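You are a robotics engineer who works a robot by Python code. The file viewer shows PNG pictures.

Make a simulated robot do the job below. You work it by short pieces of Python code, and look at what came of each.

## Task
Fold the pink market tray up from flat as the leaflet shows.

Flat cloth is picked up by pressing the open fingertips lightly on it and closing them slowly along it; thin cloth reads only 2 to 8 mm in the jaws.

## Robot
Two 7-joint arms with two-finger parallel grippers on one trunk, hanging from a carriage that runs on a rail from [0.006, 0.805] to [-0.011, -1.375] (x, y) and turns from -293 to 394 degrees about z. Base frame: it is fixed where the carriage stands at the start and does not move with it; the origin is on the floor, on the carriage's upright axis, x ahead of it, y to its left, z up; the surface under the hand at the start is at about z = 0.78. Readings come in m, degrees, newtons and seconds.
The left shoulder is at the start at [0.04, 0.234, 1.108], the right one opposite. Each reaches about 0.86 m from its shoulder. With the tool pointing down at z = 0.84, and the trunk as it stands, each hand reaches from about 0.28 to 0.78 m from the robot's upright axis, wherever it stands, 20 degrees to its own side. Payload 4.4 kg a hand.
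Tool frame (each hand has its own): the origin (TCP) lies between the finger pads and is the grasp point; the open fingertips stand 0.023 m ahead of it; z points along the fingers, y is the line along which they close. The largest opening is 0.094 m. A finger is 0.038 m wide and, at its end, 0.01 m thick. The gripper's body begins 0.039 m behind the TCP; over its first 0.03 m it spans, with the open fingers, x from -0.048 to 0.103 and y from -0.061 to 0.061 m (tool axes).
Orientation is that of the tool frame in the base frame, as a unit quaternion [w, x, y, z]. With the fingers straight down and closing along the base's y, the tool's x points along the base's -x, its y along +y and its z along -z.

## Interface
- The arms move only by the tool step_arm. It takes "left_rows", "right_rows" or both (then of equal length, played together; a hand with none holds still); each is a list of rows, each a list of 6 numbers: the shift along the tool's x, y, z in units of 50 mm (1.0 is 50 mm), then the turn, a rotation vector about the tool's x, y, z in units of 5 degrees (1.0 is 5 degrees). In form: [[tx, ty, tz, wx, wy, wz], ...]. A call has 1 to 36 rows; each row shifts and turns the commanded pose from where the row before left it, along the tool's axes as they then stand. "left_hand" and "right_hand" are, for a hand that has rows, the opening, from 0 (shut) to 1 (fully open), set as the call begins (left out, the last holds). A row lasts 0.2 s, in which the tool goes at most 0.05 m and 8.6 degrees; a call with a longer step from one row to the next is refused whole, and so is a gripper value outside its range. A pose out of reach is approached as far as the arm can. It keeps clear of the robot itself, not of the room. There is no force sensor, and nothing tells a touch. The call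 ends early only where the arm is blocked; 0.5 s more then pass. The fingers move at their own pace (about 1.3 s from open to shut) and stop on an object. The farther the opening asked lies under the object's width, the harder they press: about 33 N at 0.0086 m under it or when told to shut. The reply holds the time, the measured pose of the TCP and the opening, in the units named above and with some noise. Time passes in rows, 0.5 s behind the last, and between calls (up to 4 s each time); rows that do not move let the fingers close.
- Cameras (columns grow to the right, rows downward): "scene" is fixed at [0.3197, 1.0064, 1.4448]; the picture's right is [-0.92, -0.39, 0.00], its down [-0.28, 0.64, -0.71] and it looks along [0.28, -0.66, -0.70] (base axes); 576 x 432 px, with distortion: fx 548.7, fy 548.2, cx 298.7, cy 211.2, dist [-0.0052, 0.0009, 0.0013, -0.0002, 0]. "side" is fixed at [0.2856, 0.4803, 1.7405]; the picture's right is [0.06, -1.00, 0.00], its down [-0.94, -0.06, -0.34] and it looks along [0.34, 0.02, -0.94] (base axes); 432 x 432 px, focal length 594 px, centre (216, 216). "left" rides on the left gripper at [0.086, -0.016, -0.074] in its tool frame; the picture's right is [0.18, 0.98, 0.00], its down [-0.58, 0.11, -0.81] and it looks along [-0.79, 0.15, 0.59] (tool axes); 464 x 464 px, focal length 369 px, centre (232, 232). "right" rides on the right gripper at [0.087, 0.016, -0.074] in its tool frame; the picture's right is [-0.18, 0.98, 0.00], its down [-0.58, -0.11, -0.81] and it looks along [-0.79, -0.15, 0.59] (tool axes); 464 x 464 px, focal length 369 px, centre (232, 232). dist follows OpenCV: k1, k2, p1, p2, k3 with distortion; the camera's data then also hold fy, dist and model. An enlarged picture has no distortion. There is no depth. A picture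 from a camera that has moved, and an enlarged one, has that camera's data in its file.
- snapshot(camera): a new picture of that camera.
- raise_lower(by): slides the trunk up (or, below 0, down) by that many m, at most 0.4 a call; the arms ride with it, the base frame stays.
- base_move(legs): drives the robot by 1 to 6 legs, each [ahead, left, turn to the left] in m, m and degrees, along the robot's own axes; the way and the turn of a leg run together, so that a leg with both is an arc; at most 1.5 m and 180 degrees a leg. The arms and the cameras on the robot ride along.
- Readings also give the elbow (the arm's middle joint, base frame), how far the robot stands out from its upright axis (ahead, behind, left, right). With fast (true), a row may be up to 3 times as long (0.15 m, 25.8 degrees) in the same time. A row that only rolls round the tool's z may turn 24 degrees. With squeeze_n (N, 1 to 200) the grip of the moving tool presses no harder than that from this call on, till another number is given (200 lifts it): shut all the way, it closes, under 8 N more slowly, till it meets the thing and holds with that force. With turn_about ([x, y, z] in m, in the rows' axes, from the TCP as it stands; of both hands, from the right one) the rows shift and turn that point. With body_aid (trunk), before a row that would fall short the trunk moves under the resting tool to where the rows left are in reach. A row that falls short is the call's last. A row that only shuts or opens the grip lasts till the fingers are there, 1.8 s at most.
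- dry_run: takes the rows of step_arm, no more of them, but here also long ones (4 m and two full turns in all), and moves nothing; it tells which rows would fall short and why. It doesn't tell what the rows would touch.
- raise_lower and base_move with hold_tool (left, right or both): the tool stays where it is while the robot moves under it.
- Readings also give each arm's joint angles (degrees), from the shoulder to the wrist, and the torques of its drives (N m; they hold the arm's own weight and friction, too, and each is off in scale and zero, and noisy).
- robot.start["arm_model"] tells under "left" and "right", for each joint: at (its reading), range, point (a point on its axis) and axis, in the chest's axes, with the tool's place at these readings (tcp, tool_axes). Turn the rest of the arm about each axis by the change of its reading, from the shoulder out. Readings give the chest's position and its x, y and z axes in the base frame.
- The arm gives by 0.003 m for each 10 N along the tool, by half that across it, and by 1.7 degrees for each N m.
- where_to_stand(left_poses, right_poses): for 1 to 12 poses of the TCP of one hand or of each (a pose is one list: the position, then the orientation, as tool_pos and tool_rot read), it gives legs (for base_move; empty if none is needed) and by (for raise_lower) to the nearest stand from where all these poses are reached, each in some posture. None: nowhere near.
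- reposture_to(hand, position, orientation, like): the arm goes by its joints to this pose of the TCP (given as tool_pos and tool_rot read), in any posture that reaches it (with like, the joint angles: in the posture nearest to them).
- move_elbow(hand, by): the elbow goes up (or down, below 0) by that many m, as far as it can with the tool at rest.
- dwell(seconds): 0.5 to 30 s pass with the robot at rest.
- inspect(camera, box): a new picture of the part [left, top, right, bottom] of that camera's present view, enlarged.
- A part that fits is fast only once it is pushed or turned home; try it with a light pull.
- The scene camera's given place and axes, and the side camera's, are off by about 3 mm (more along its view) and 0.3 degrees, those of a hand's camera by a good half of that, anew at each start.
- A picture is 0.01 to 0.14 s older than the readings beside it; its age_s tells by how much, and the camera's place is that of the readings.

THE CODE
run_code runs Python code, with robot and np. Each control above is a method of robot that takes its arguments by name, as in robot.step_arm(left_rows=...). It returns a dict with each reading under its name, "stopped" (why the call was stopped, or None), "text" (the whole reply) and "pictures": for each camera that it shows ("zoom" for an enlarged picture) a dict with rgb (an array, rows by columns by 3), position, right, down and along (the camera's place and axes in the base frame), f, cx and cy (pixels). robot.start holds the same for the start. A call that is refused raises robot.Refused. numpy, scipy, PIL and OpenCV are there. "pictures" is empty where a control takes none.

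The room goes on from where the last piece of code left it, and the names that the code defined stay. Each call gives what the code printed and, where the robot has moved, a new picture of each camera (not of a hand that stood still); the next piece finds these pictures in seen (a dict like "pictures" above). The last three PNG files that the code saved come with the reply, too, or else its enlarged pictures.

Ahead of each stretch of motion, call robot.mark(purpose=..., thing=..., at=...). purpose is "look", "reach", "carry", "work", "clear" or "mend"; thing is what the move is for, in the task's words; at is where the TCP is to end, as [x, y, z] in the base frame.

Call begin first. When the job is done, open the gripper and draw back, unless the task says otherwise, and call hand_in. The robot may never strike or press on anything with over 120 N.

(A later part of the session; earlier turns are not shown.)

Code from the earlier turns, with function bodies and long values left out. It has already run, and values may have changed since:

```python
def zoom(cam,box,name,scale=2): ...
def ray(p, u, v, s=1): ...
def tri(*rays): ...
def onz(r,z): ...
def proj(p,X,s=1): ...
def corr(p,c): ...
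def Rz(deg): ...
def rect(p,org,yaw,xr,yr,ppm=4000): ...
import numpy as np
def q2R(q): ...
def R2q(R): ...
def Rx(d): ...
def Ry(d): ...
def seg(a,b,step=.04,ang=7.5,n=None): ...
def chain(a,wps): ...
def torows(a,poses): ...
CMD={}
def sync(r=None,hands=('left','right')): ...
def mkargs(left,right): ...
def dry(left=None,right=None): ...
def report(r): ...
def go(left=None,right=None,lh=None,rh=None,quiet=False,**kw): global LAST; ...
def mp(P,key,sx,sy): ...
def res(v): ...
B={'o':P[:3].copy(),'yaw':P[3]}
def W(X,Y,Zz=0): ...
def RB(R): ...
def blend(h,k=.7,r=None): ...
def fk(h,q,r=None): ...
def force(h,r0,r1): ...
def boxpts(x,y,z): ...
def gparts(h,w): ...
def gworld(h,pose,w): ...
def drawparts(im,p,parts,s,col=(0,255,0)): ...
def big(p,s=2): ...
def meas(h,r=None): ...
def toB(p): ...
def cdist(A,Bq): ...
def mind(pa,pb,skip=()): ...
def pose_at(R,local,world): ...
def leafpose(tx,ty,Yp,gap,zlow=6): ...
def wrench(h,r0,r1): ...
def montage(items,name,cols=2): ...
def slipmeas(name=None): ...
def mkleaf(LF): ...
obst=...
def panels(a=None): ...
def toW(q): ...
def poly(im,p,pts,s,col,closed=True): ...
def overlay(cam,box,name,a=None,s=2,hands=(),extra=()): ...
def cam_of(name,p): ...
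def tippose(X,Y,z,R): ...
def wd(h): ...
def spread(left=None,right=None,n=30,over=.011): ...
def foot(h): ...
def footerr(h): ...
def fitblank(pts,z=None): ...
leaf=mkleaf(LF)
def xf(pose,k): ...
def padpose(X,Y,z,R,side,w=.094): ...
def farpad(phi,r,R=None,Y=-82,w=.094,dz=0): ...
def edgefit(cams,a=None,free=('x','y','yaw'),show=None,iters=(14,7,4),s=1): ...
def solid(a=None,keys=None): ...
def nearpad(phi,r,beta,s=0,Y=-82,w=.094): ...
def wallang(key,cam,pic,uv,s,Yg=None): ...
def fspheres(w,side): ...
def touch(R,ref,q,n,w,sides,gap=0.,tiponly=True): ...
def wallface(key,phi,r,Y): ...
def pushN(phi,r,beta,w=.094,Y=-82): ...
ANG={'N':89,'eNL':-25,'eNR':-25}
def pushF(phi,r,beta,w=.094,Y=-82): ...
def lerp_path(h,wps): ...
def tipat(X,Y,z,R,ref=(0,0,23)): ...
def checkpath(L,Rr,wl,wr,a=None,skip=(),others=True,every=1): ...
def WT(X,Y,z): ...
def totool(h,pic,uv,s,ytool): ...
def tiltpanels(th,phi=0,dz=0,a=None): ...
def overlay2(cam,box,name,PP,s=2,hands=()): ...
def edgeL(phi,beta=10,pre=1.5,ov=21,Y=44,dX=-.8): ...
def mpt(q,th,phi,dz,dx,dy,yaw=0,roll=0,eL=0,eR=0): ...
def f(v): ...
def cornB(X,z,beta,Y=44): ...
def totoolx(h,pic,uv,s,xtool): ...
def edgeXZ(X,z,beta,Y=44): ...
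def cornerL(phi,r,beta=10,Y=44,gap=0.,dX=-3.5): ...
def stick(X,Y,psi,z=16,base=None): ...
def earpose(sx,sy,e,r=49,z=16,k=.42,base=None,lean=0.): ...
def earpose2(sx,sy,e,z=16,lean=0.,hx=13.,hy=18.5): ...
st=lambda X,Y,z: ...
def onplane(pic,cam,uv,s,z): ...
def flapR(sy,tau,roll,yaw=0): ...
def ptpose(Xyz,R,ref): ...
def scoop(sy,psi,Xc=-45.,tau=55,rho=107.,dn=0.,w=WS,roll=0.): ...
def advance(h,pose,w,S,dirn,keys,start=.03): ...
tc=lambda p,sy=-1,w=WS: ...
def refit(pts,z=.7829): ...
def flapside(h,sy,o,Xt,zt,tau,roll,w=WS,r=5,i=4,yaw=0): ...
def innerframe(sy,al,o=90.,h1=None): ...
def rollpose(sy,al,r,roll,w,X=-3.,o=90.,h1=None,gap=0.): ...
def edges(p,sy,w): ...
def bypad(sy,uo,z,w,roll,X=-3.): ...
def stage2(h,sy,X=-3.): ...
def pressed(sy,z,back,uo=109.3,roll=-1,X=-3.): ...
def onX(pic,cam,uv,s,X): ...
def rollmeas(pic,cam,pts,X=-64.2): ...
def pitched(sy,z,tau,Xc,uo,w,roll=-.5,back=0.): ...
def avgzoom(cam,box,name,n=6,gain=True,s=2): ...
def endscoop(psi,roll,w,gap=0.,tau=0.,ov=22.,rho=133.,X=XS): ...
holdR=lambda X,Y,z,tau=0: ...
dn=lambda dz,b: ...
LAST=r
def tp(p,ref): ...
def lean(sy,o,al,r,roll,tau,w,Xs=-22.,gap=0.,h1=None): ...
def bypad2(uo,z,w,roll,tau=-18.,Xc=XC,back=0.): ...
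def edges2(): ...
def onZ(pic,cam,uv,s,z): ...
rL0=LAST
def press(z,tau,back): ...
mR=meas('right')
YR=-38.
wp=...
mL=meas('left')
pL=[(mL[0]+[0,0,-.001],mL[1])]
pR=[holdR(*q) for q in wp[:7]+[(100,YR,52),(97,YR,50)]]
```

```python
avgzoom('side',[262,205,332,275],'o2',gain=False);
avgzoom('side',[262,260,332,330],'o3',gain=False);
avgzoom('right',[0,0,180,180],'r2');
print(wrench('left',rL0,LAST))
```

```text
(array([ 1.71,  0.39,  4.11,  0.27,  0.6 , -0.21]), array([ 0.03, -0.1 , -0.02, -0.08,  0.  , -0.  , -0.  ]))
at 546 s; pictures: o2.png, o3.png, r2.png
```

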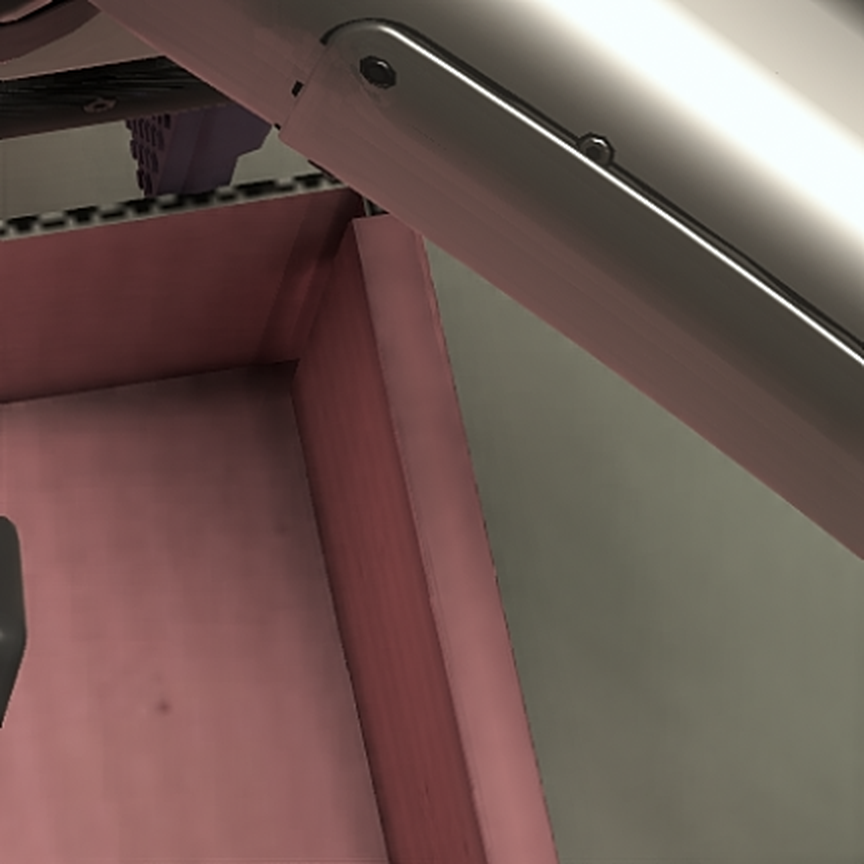

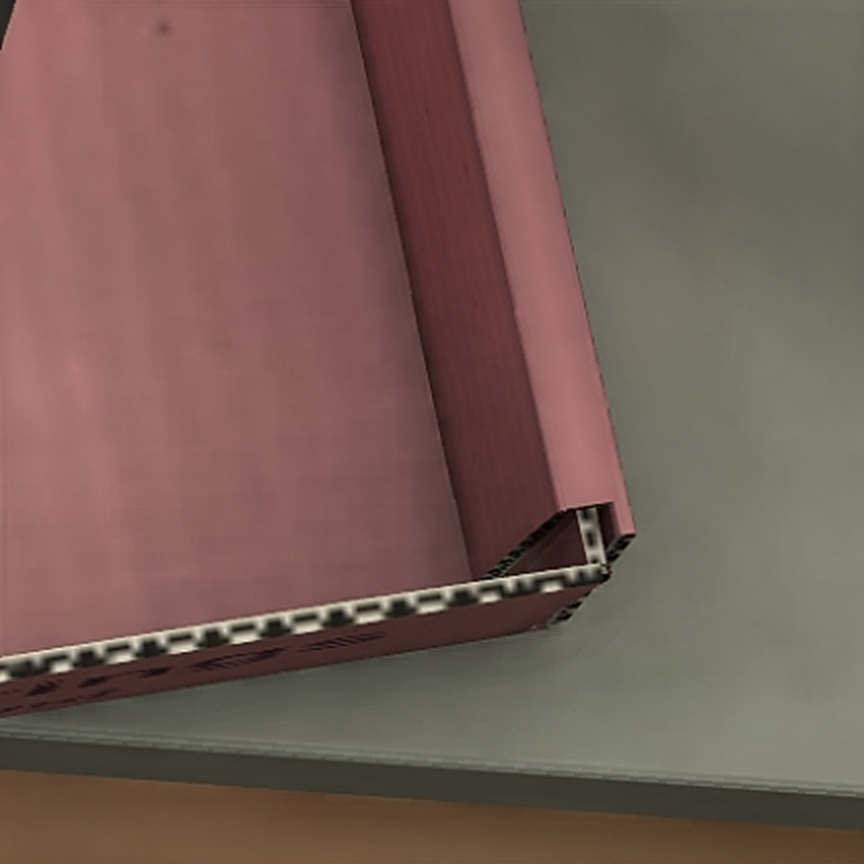

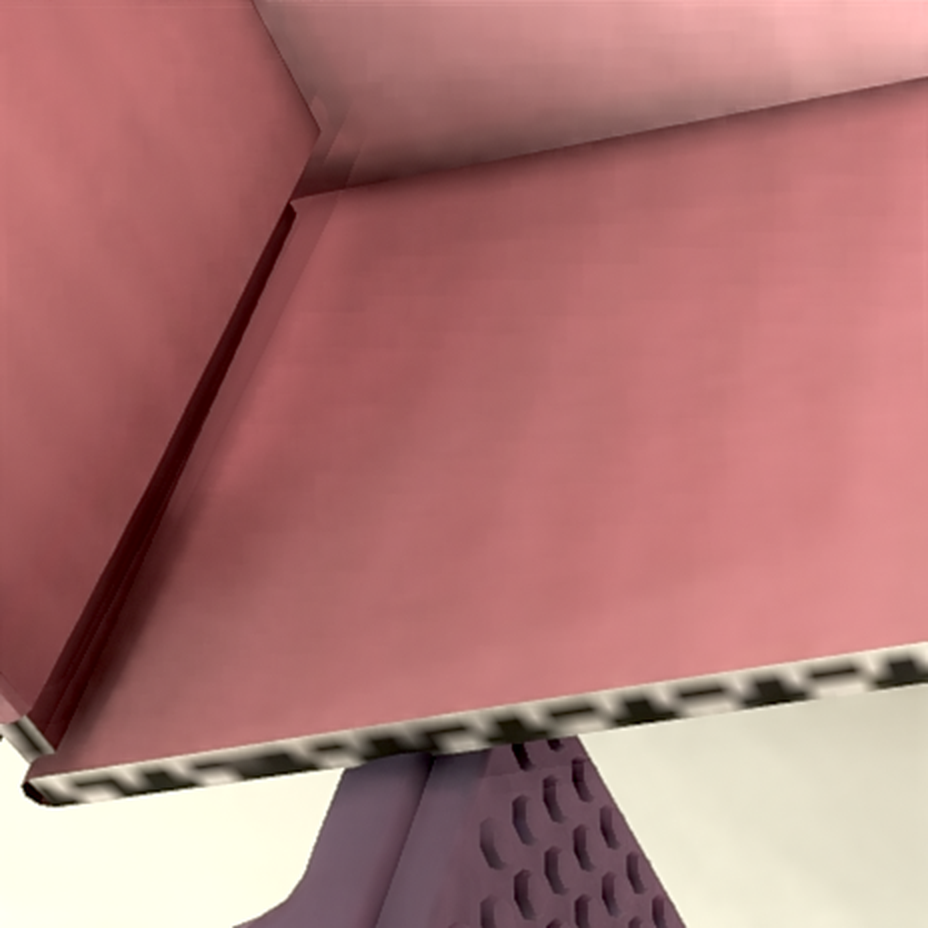

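```python
blend('right',.5); blend('left',.3)
B0=dict(o=B['o'].copy(),yaw=B['yaw']); B1=dict(o=np.array([.560,.463,B0['o'][2]]),yaw=0.3)
def Bs(s): return dict(o=B0['o']+(B1['o']-B0['o'])*s,yaw=B0['yaw']+(B1['yaw']-B0['yaw'])*s)
def carry(p,s,dz=0.):
    b=Bs(s); Rr=Rz(b['yaw']-B0['yaw']); return (b['o']+Rr@(p[0]-B0['o'])+[0,0,dz/1000],Rr@p[1])
L0=CMD['left']
seq=[(0,0,(82.5,-39,50)),(0,0,(80.5,-39,50)),(0,0,(80.5,-39,50)),(0,0,(87,-39,53)),(0,.5,(88,-39,68)),(0.03,1,(70,-39,80)),(.15,1,(35,-39,84)),(.35,1,(-2,-39,85)),(.58,1,(-40,-39,85)),(.8,1,(-74,-39,83)),(.94,1,(-98,-39,76)),(1,.5,(-105,-39,62)),(1,0,(-103,-39,52)),(1,0,(-100,-39,50))]
pL=[carry(L0,s,dz) for s,dz,_ in seq]; pR=[carry(holdR(*q),s) for s,_,q in seq]
dry(pL,pR)
for (s,_,q),pl,pr in zip(seq,pL,pR):
    B.update(Bs(s)); S=solid(ANG); gl=gworld('left',pl,.0095); gr=gworld('right',pr,.07)
    print(s,q,mind(gl,gr),mind(gr,S),mind(gr,{**leaf,**obst})[::2],mind(gl,{**leaf,**obst})[::2])
B.update(B0); print(pL[-1][0],pR[-1][0])
```

```text
every row is in reach
0 (82.5, -39, 50) (np.float64(54.5), 'wrist', 'grey') (np.float64(0.0), 'tipp', 'F') (np.float64(97.8), 'leaf') (np.float64(201.4), 'leaf')
0 (80.5, -39, 50) (np.float64(54.0), 'wrist', 'grey') (np.float64(0.0), 'tipp', 'F') (np.float64(99.5), 'leaf') (np.float64(201.4), 'leaf')
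0 (80.5, -39, 50) (np.float64(54.0), 'wrist', 'grey') (np.float64(0.0), 'tipp', 'F') (np.float64(99.5), 'leaf') (np.float64(201.4), 'leaf')
0 (87, -39, 53) (np.float64(54.6), 'wrist', 'grey') (np.float64(0.0), 'tipp', 'F') (np.float64(95.5), 'leaf') (np.float64(201.4), 'leaf')
0 (88, -39, 68) (np.float64(52.0), 'wrist', 'grey') (np.float64(6.6), 'tipm', 'F') (np.float64(102.1), 'leaf') (np.float64(201.5), 'leaf')
0.03 (70, -39, 80) (np.float64(44.6), 'wrist', 'grey') (np.float64(18.6), 'tipm', 'F') (np.float64(122.7), 'leaf') (np.float64(200.0), 'leaf')
0.15 (35, -39, 84) (np.float64(39.2), 'wrist', 'grey') (np.float64(26.3), 'tipm', 'rR') (np.float64(152.1), 'leaf') (np.float64(193.4), 'leaf')
0.35 (-2, -39, 85) (np.float64(39.2), 'wrist', 'grey') (np.float64(27.1), 'tipm', 'rR') (np.float64(180.9), 'leaf') (np.float64(182.4), 'leaf')
0.58 (-40, -39, 85) (np.float64(49.6), 'wrist', 'grey') (np.float64(26.2), 'tipp', 'N') (np.float64(211.2), 'leaf') (np.float64(169.9), 'leaf')
0.8 (-74, -39, 83) (np.float64(53.4), 'grey', 'finp') (np.float64(21.6), 'tipm', 'N') (np.float64(238.3), 'leaf') (np.float64(158.2), 'leaf')
0.94 (-98, -39, 76) (np.float64(61.8), 'cam', 'rail') (np.float64(16.0), 'tipm', 'N') (np.float64(256.5), 'leaf') (np.float64(150.9), 'leaf')
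1 (-105, -39, 62) (np.float64(62.2), 'cam', 'rail') (np.float64(13.2), 'tipm', 'N') (np.float64(258.2), 'leaf') (np.float64(147.4), 'leaf')
1 (-103, -39, 52) (np.float64(63.9), 'cam', 'rail') (np.float64(11.1), 'tipp', 'N') (np.float64(252.9), 'leaf') (np.float64(147.1), 'leaf')
1 (-100, -39, 50) (np.float64(64.2), 'cam', 'rail') (np.float64(8.1), 'tipp', 'N') (np.float64(249.3), 'leaf') (np.float64(147.1), 'leaf')
[0.53   0.5687 0.8161] [0.4602 0.4235 0.8559]
at 546 s; pictures: scene, side
```

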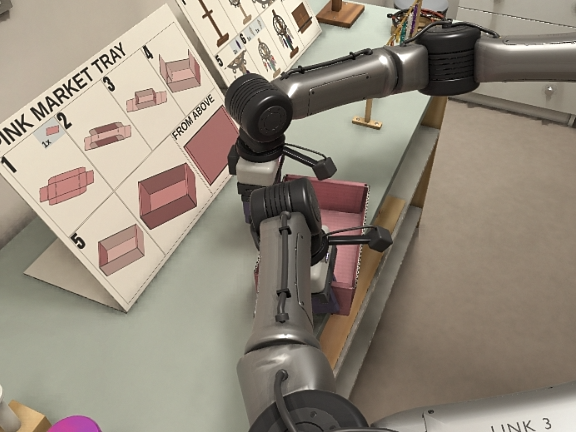

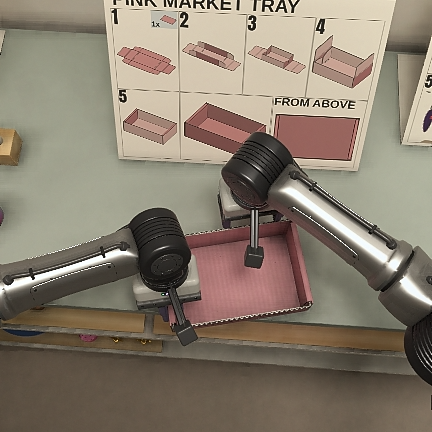

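```python
seq=[(s,dz*2,q) for s,dz,q in seq[:-3]]+[(1,1.5,(-106,-39,62)),(1,.5,(-105,-39,52)),(1,0,(-102,-39,50))]
pL=[carry(L0,s,dz) for s,dz,_ in seq]; pR=[carry(holdR(*q),s) for s,_,q in seq]
r=go(None,pR[:3],quiet=True)
avgzoom('side',[262,205,332,275],'o2',gain=False,n=3);
if not r['stopped']:
    robot.mark(purpose='carry',thing='pink market tray',at=[float(x) for x in pL[-1][0]])
    r=go(pL[3:],pR[3:])
    B.update(B1)
    overlay('side',[150,170,340,330],'o1',a={**ANG,'F':90},hands=('right',));
    avgzoom('side',[250,195,320,265],'o3',gain=False,n=3);
```

```text
left pos [0.5267 0.5712 0.8174] err mm [-3.3  2.5  1.3] deg [ 0.13 -0.01  0.15] w 0.0092 q [74.6, 23.9, -88.9, 82.0, 91.7, -93.5, 57.6]
right pos [0.4564 0.4225 0.8553] err mm [-1.8 -1.  -0.6] deg [-0.11 -0.11  0.27] w 0.0702 q [67.5, 24.2, -78.3, 108.0, 71.0, -98.2, 80.7]
at 549 s; pictures: scene, right, left, side, o2.png, o1.png, o3.png
```

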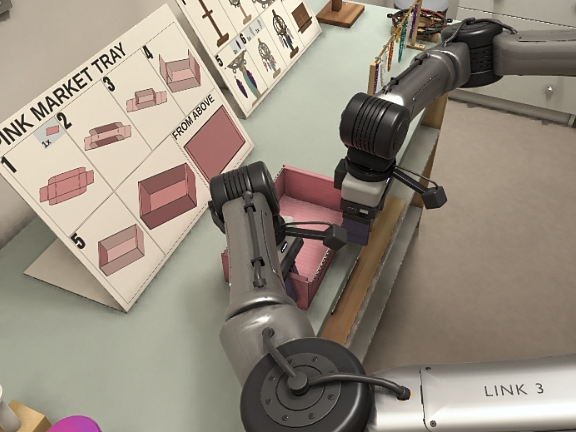

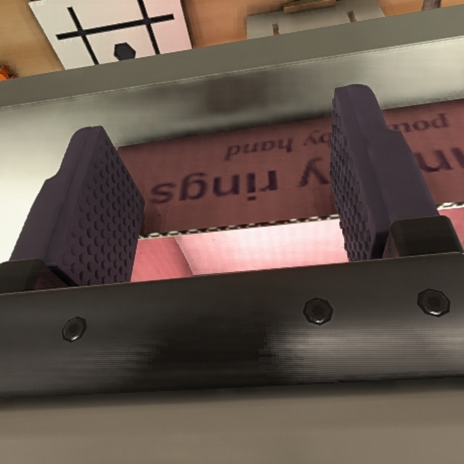

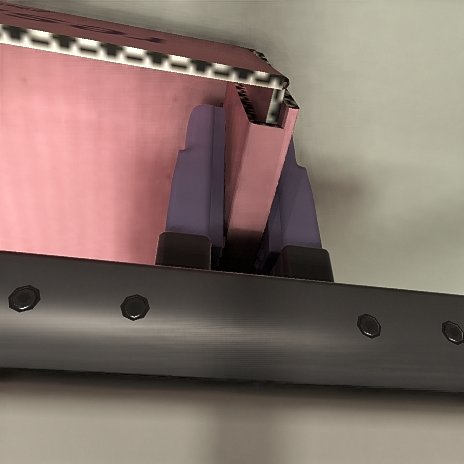

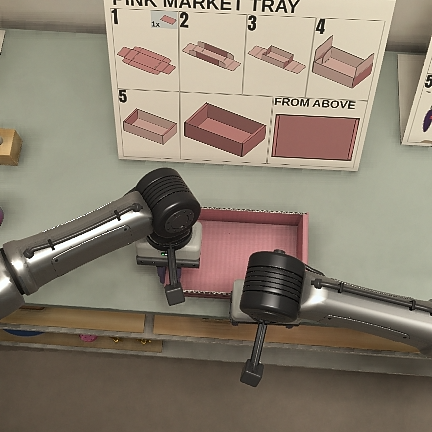

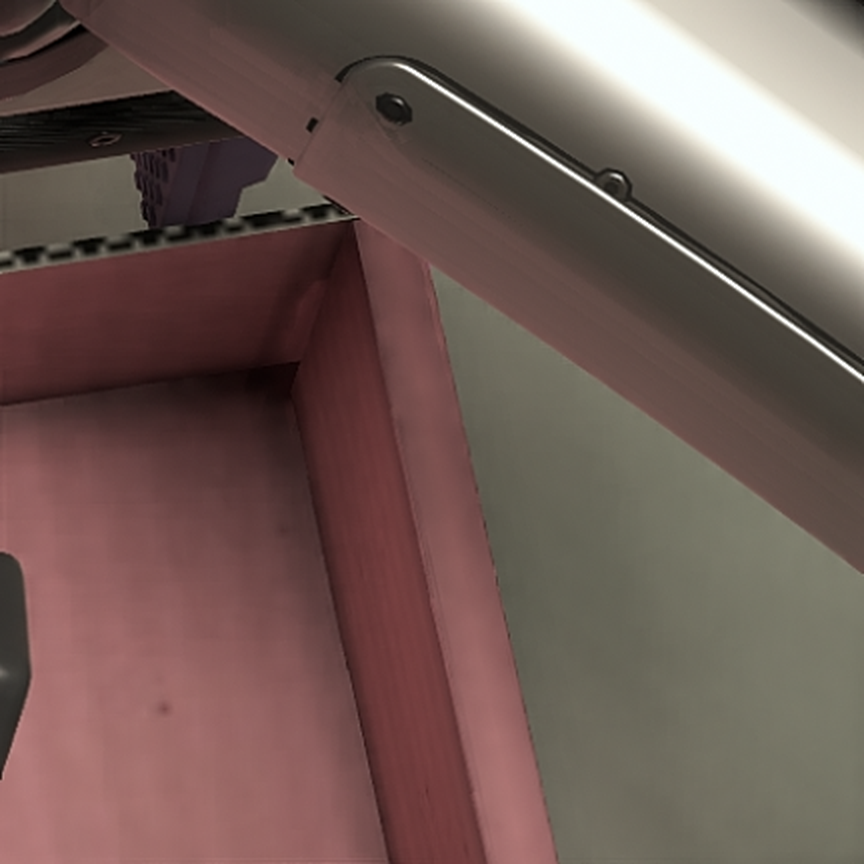

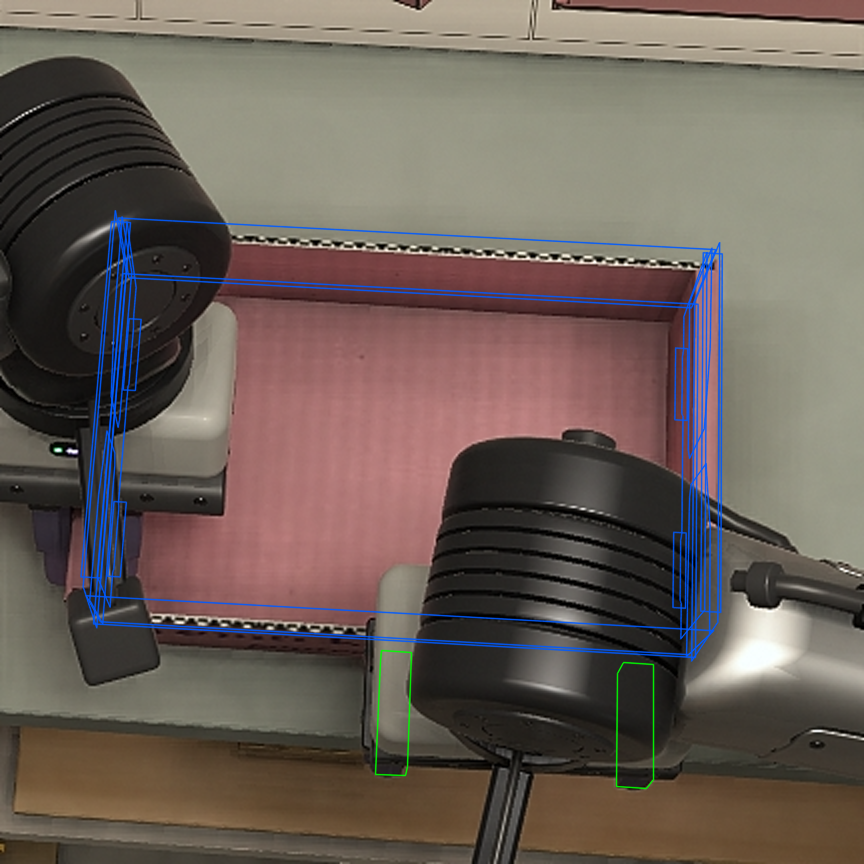

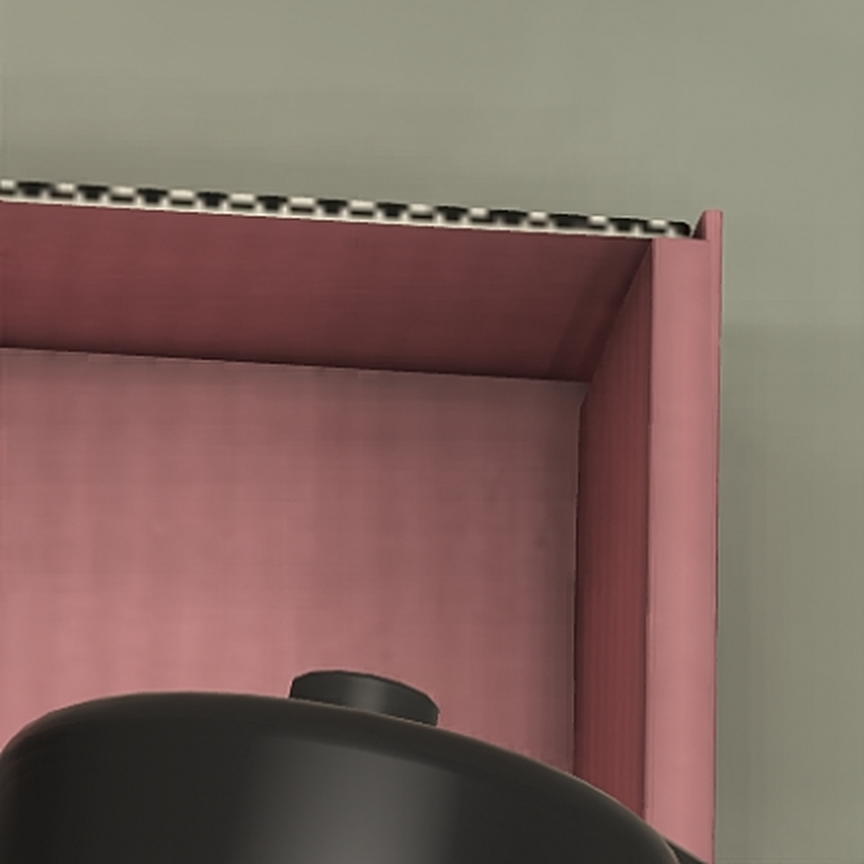

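```python
avgzoom('side',[165,255,235,325],'o2',gain=False,n=3);
print(onZ('o3','side',(652,238),2,63.8),onZ('o3','side',(722,211),2,63),onZ('o3','side',(10,202),2,61.5),onZ('o3','side',(10,348),2,0),onZ('o3','side',(585,381),2,0))
print(onZ('o1','side',(250,627),2,61.3),onZ('o1','side',(350,631),2,61.3),onZ('o1','side',(250,240),2,61.5))
zoom('right',[100,130,400,280],'r2')
print(edges2(),tp(meas('right'),(-19,0,23)))
```

```text
[ 56.65 -98.11  63.8 ] [  61.17 -107.23   63.  ] [ 57.76 -15.39  61.5 ] [ 59.13 -18.74   0.  ] [ 58.8 -97.7   0. ]
[-78.22  49.59  61.3 ] [-77.68  16.07  61.3 ] [59.84 58.27 61.5 ]
(array([-21.9, 104.1,   6.6]), array([-21.9, 113.3,   6.8])) [-84.8 -39.9  49.4]
at 549 s; pictures: o2.png, r2.png
```

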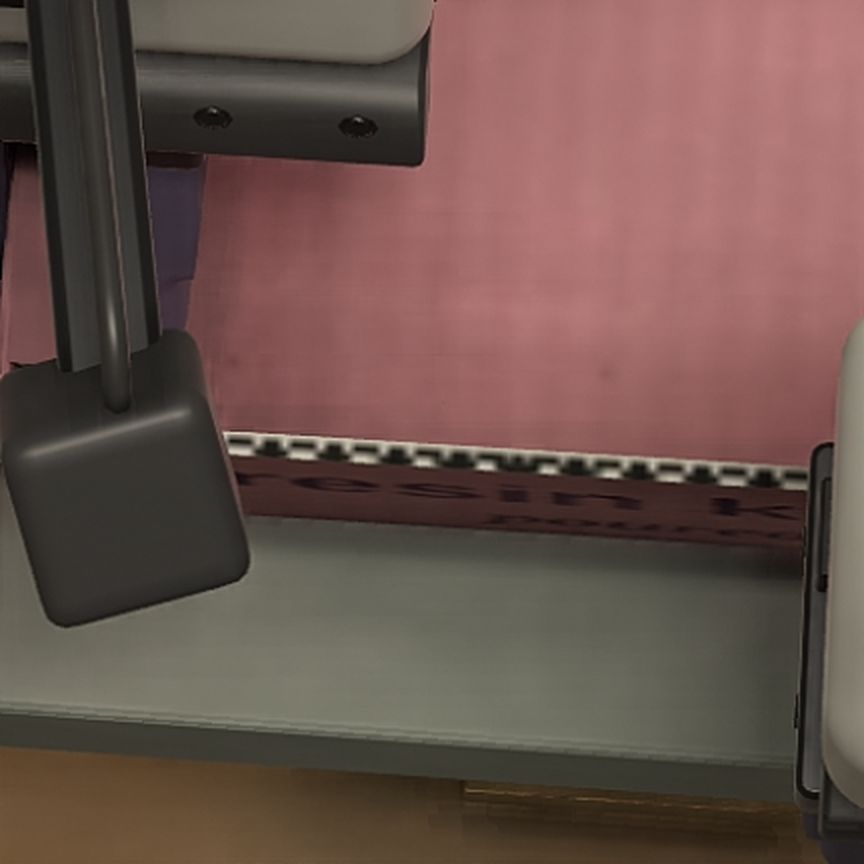

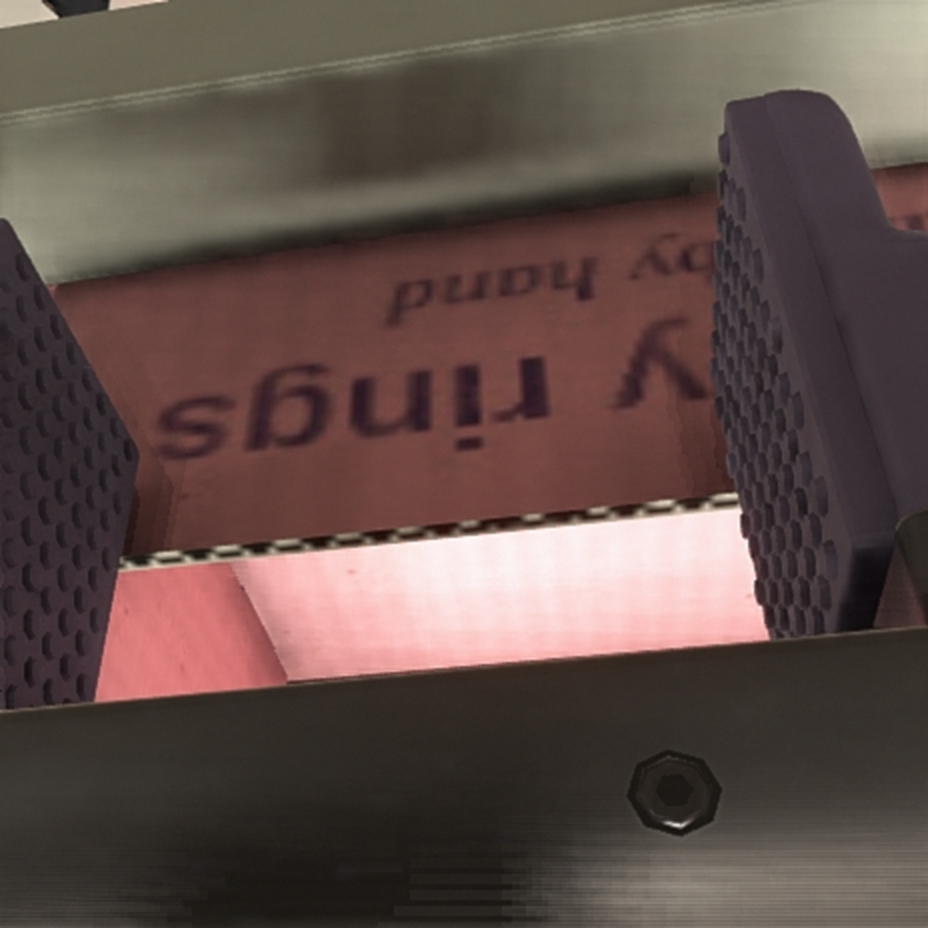

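```python
blend('right',.8); blend('left',.8)
robot.mark(purpose='work',thing='near long wall of the pink market tray',at=[float(x) for x in holdR(-88,-39,50)[0]])
r=go(None,[holdR(x,-39.5,50) for x in (-98,-94,-91,-88.5,-88)])
print(tp(meas('right'),(-19,0,23)))
avgzoom('left',[200,30,330,160],'l2');
print('outer wall corner ref / wall top measured next')
avgzoom('side',[250,195,320,265],'o3',gain=False,n=3);
```

```text
left pos [0.5292 0.5703 0.8168] err mm [ 1.8 -0.4 -0.3] deg [ 0.   -0.23  0.61] w 0.0092 q [74.6, 23.8, -88.8, 81.6, 91.8, -93.4, 57.9]
right pos [0.4702 0.4233 0.8554] err mm [-2.   0.3 -0.5] deg [0.34 0.34 0.04] w 0.07 q [67.8, 23.8, -77.7, 105.3, 71.5, -97.7, 78.6]
[-71.1 -39.1  49.4]
outer wall corner ref / wall top measured next
at 550 s; pictures: scene, right, side, l2.png, o3.png
```

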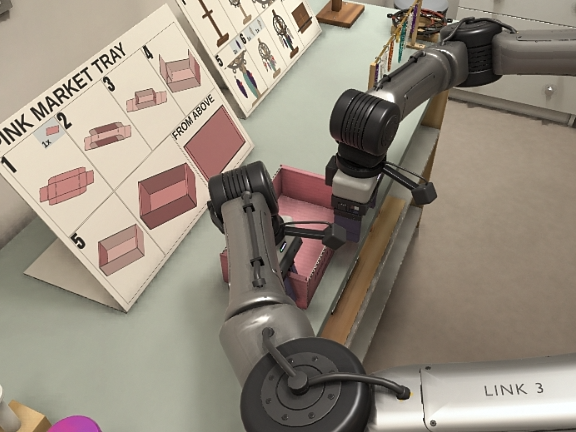

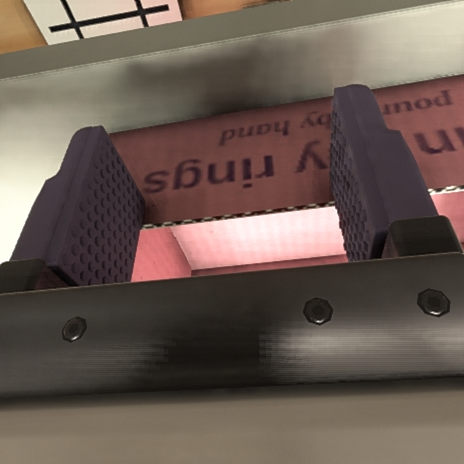

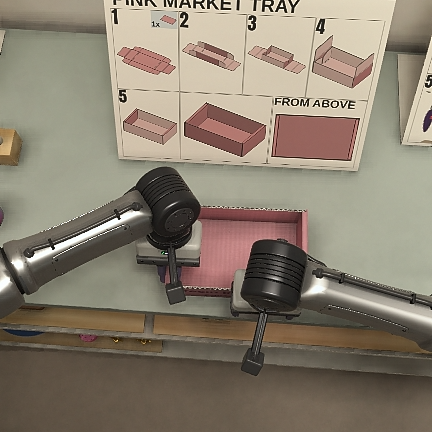

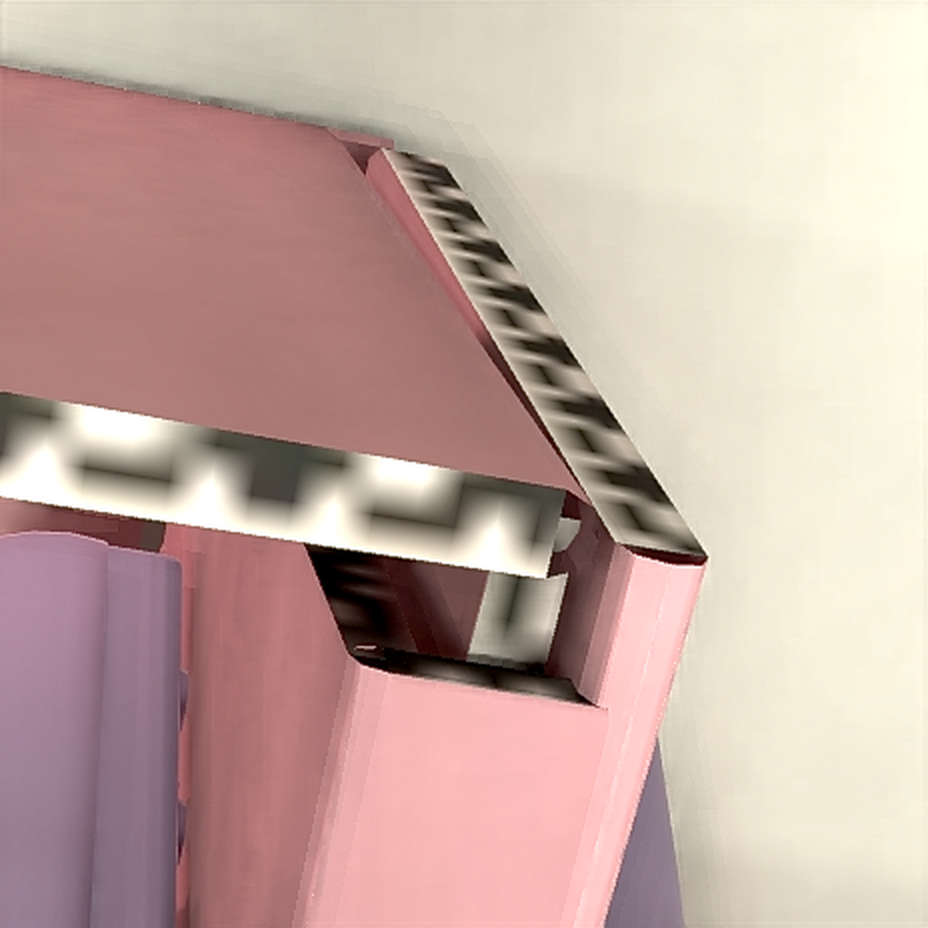

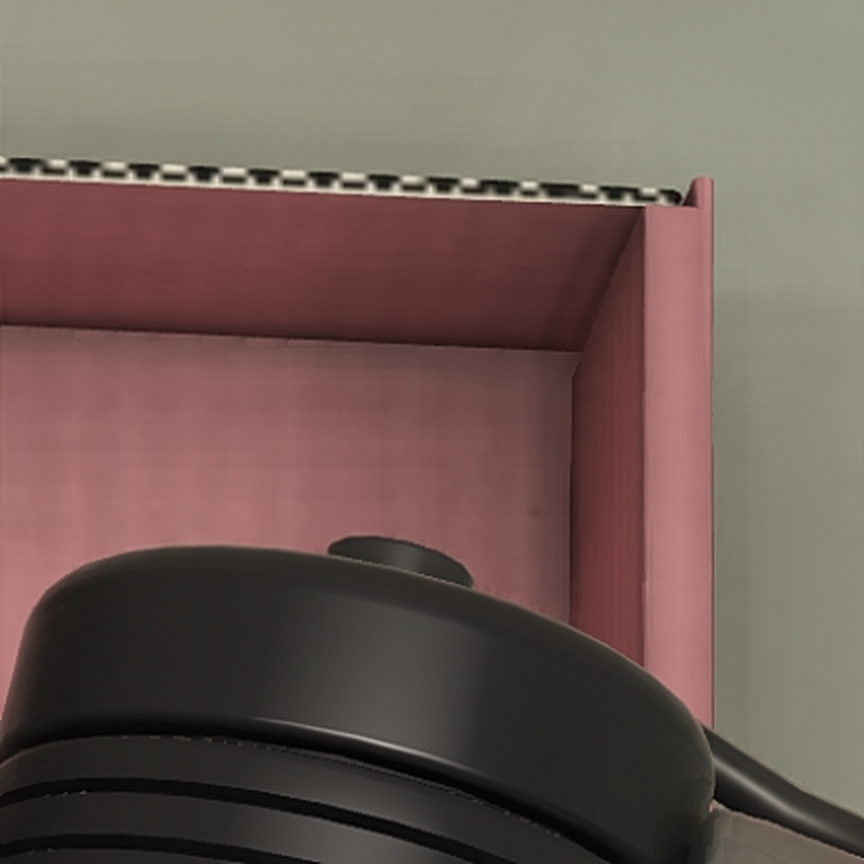

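```python
blend('right',.4)
Rr=CMD['right'][1]; p0=CMD['right'][0]
offs=[(-8,0,1),(-20,-2,12),(-32,-10,38),(-43,-24,72),(-52,-42,105),(-58,-60,130),(-61,-72,143),(-62,-76,147)]
pR=[(p0+np.array(o)/1000,Rr) for o in offs]
pL=[CMD['left']]
d=robot.dry_run(**mkargs(None,pR)); print(d['text'])
if 'every row is in reach' in d['text']:
    robot.mark(purpose='clear',thing='pink market tray',at=[float(x) for x in pR[-1][0]])
    r=go(pL,pR,lh=.034/.094,rh=1.,squeeze_n=200)
    avgzoom('left',[180,30,310,160],'l2');
    avgzoom('side',[150,185,330,325],'o1',gain=False,n=3);
    avgzoom('scene',[265,150,365,250],'s2',gain=False,n=3);
```

```text
every row is in reach
left pos [0.5293 0.5705 0.8164] err mm [ 1.9 -0.2 -0.7] deg [-0.16 -0.36  0.29] w 0.0344 q [74.6, 24.0, -88.7, 81.9, 91.7, -93.3, 57.7]
right pos [0.4095 0.3472 1.0027] err mm [ 0.1  0.1 -0. ] deg [ 0.21 -0.02  0.03] w 0.0942 q [87.5, 37.6, -77.1, 124.1, 95.1, -100.2, 87.3]
at 552 s; pictures: scene, right, left, side, l2.png, o1.png, s2.png
```

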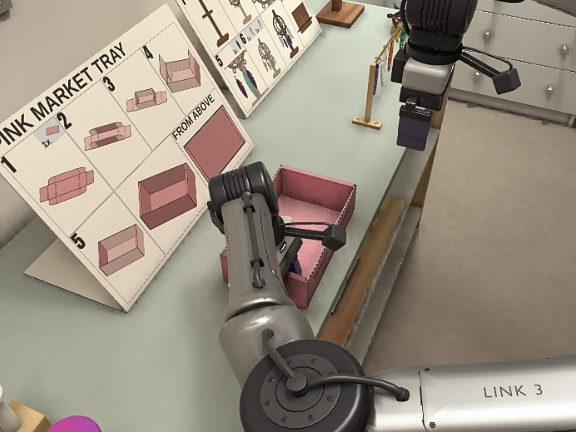

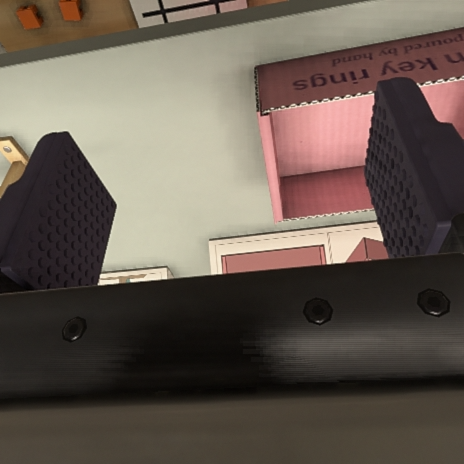

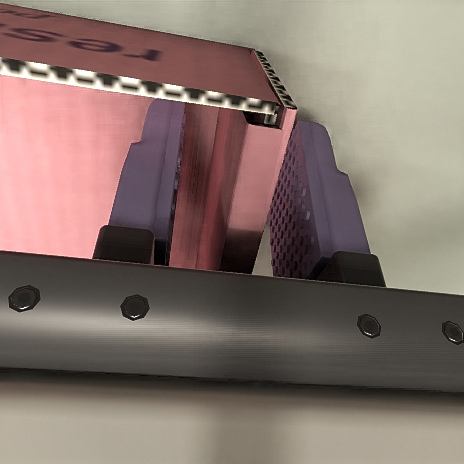

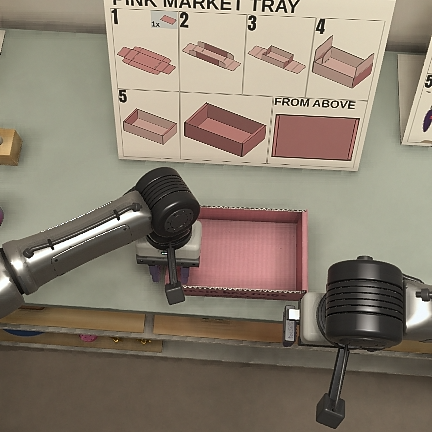

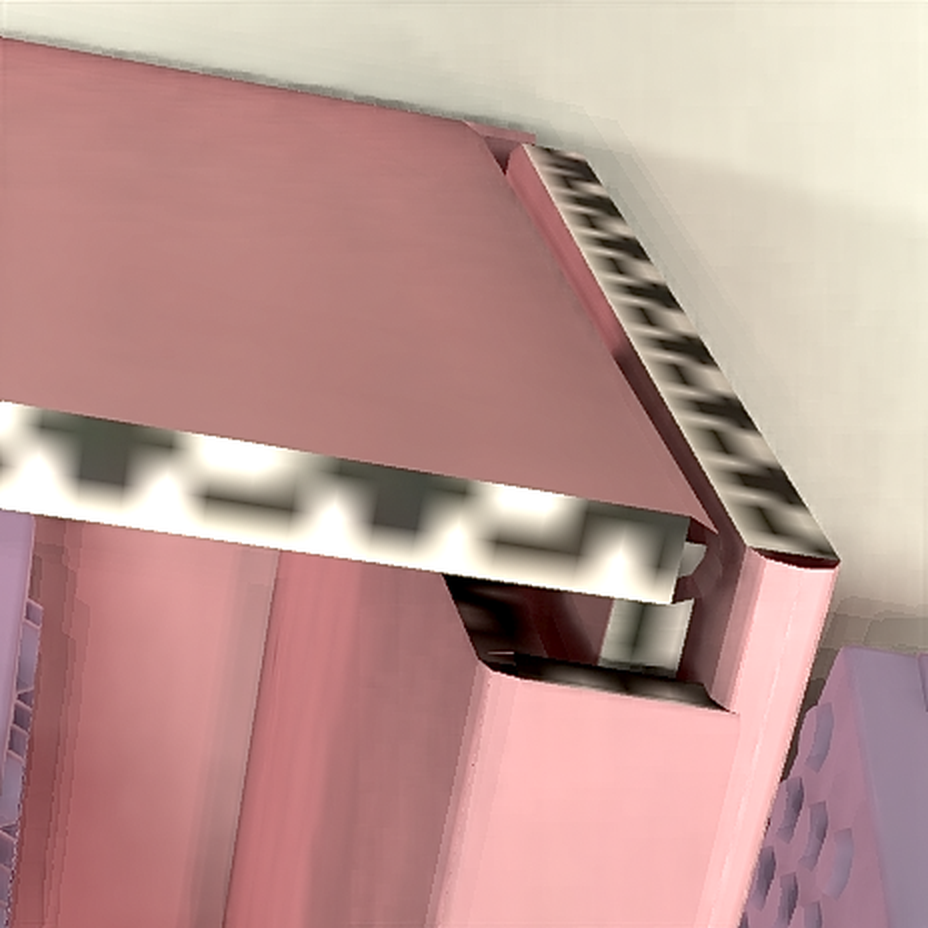

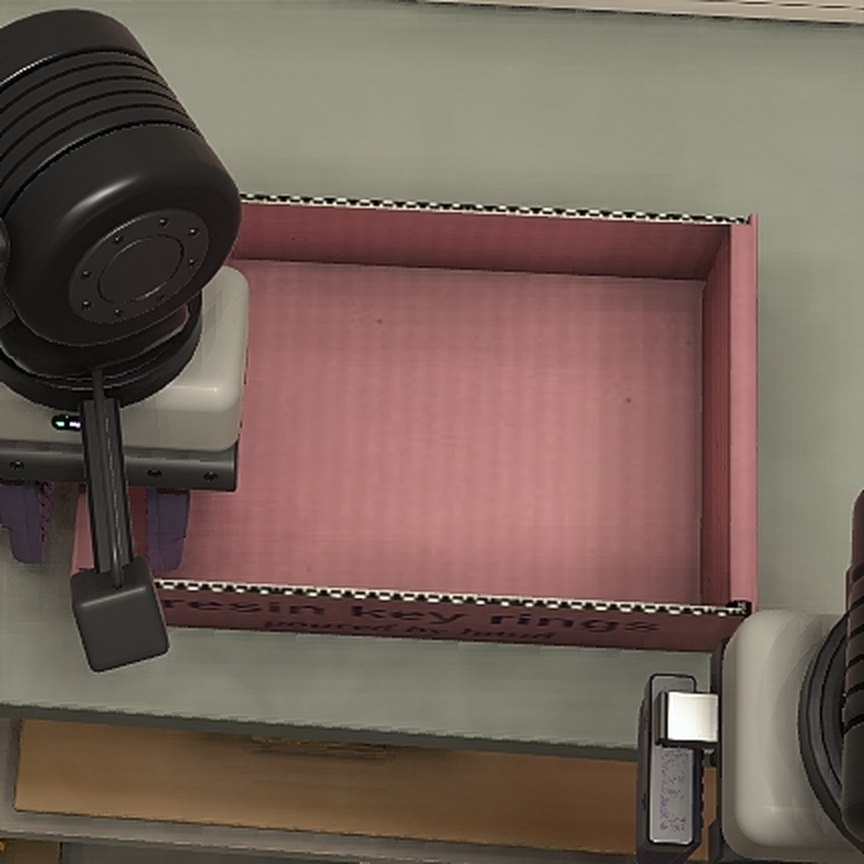

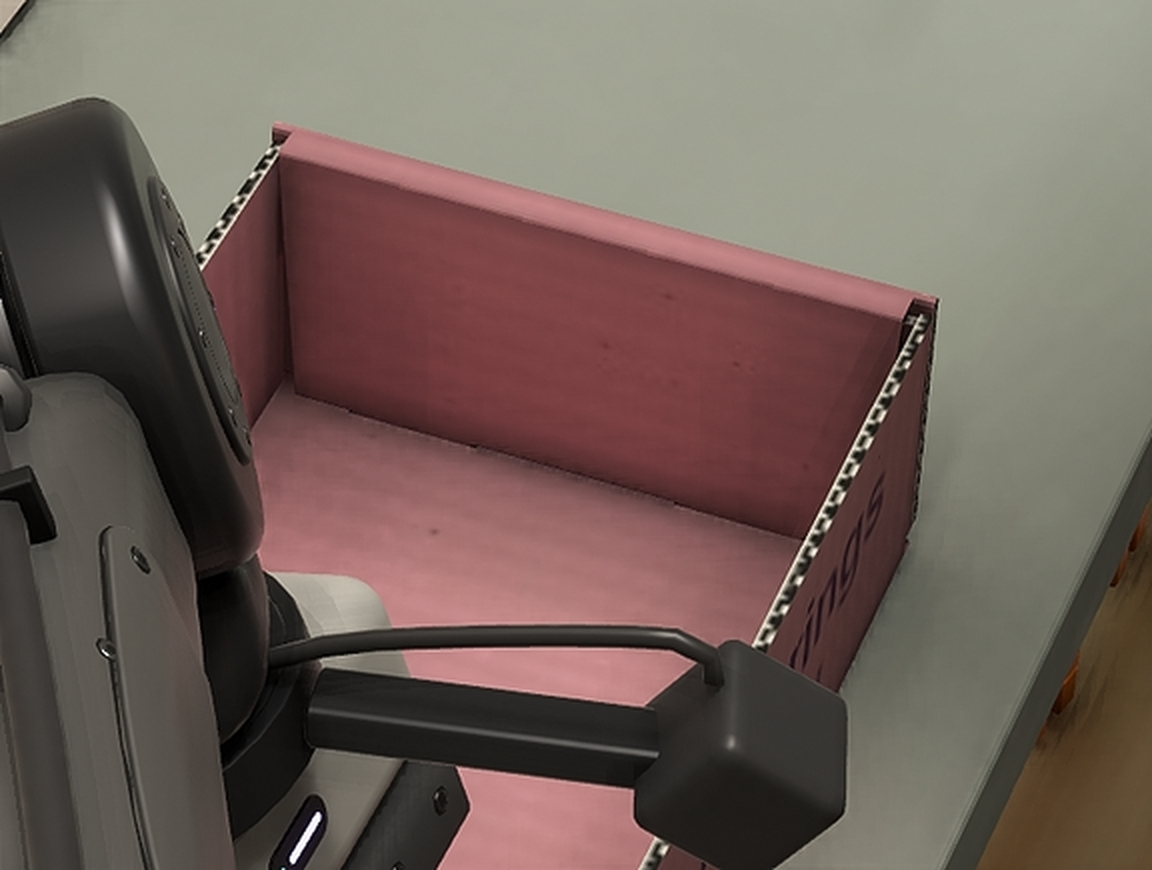

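```python
blend('left',.6)
p0,R0=CMD['left']
offs=[((3,0,10),0),((8,0,34),0),((10,3,66),1),((0,15,100),4),((-25,38,132),8),((-58,64,158),12),((-88,86,176),15),((-106,98,185),17),((-111,101,187),18)]
pL=[(p0+np.array(o)/1000,Ry(-t)@R0) for o,t in offs]
d=robot.dry_run(**mkargs(pL,None)); print(d['text'])
B['o']=B['o']+np.array([-.004,.003,0]); ANG.update(N=90,F=90)
checkpath(pL[:5],None,.094,.094)
if 'every row is in reach' in d['text']:
    robot.mark(purpose='clear',thing='pink market tray',at=[float(x) for x in pL[-1][0]])
    r=go(pL,None,lh=1.)
    avgzoom('side',[150,185,330,325],'o1',gain=False,n=3);
    avgzoom('scene',[205,150,375,320],'s2',gain=False,n=3);
    avgzoom('side',[155,195,245,305],'o2',gain=False,n=3);
```

```text
every row is in reach
0 LR (np.float64(141.4), 'cam', 'tipp') L-blank (np.float64(7.6), 'rail', 'rL') R-blank (np.float64(148.3), 'tipp', 'N') L-obs (np.float64(151.1), 'leaf') R-obs (np.float64(206.9), 'rack')
1 LR (np.float64(136.3), 'cam', 'tipp') L-blank (np.float64(21.5), 'tipm', 'N') R-blank (np.float64(148.3), 'tipp', 'N') L-obs (np.float64(158.7), 'leaf') R-obs (np.float64(206.9), 'rack')
2 LR (np.float64(133.9), 'cam', 'finp') L-blank (np.float64(31.9), 'tipm', 'N') R-blank (np.float64(148.3), 'tipp', 'N') L-obs (np.float64(174.0), 'leaf') R-obs (np.float64(206.9), 'rack')
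3 LR (np.float64(143.1), 'cam', 'finp') L-blank (np.float64(51.0), 'tipm', 'rL') R-blank (np.float64(148.3), 'tipp', 'N') L-obs (np.float64(202.8), 'leaf') R-obs (np.float64(206.9), 'rack')
4 LR (np.float64(153.0), 'finm', 'finp') L-blank (np.float64(75.7), 'tipm', 'rL') R-blank (np.float64(148.3), 'tipp', 'N') L-obs (np.float64(205.1), 'bottle') R-obs (np.float64(206.9), 'rack')
left pos [0.4189 0.6725 1.0021] err mm [ 1.4  0.9 -1.6] deg [ 0.21  0.6  -0.32] w 0.0936 q [90.3, 50.2, -80.0, 123.8, 96.3, -99.2, 73.4]
right pos [0.4091 0.3475 1.0023] err mm [-0.3  0.4 -0.4] deg [-0.02  0.09  0.03] w 0.0942 q [88.4, 37.6, -77.9, 124.0, 95.6, -99.6, 87.3]
at 555 s; pictures: scene, left, side, o1.png, s2.png, o2.png
```

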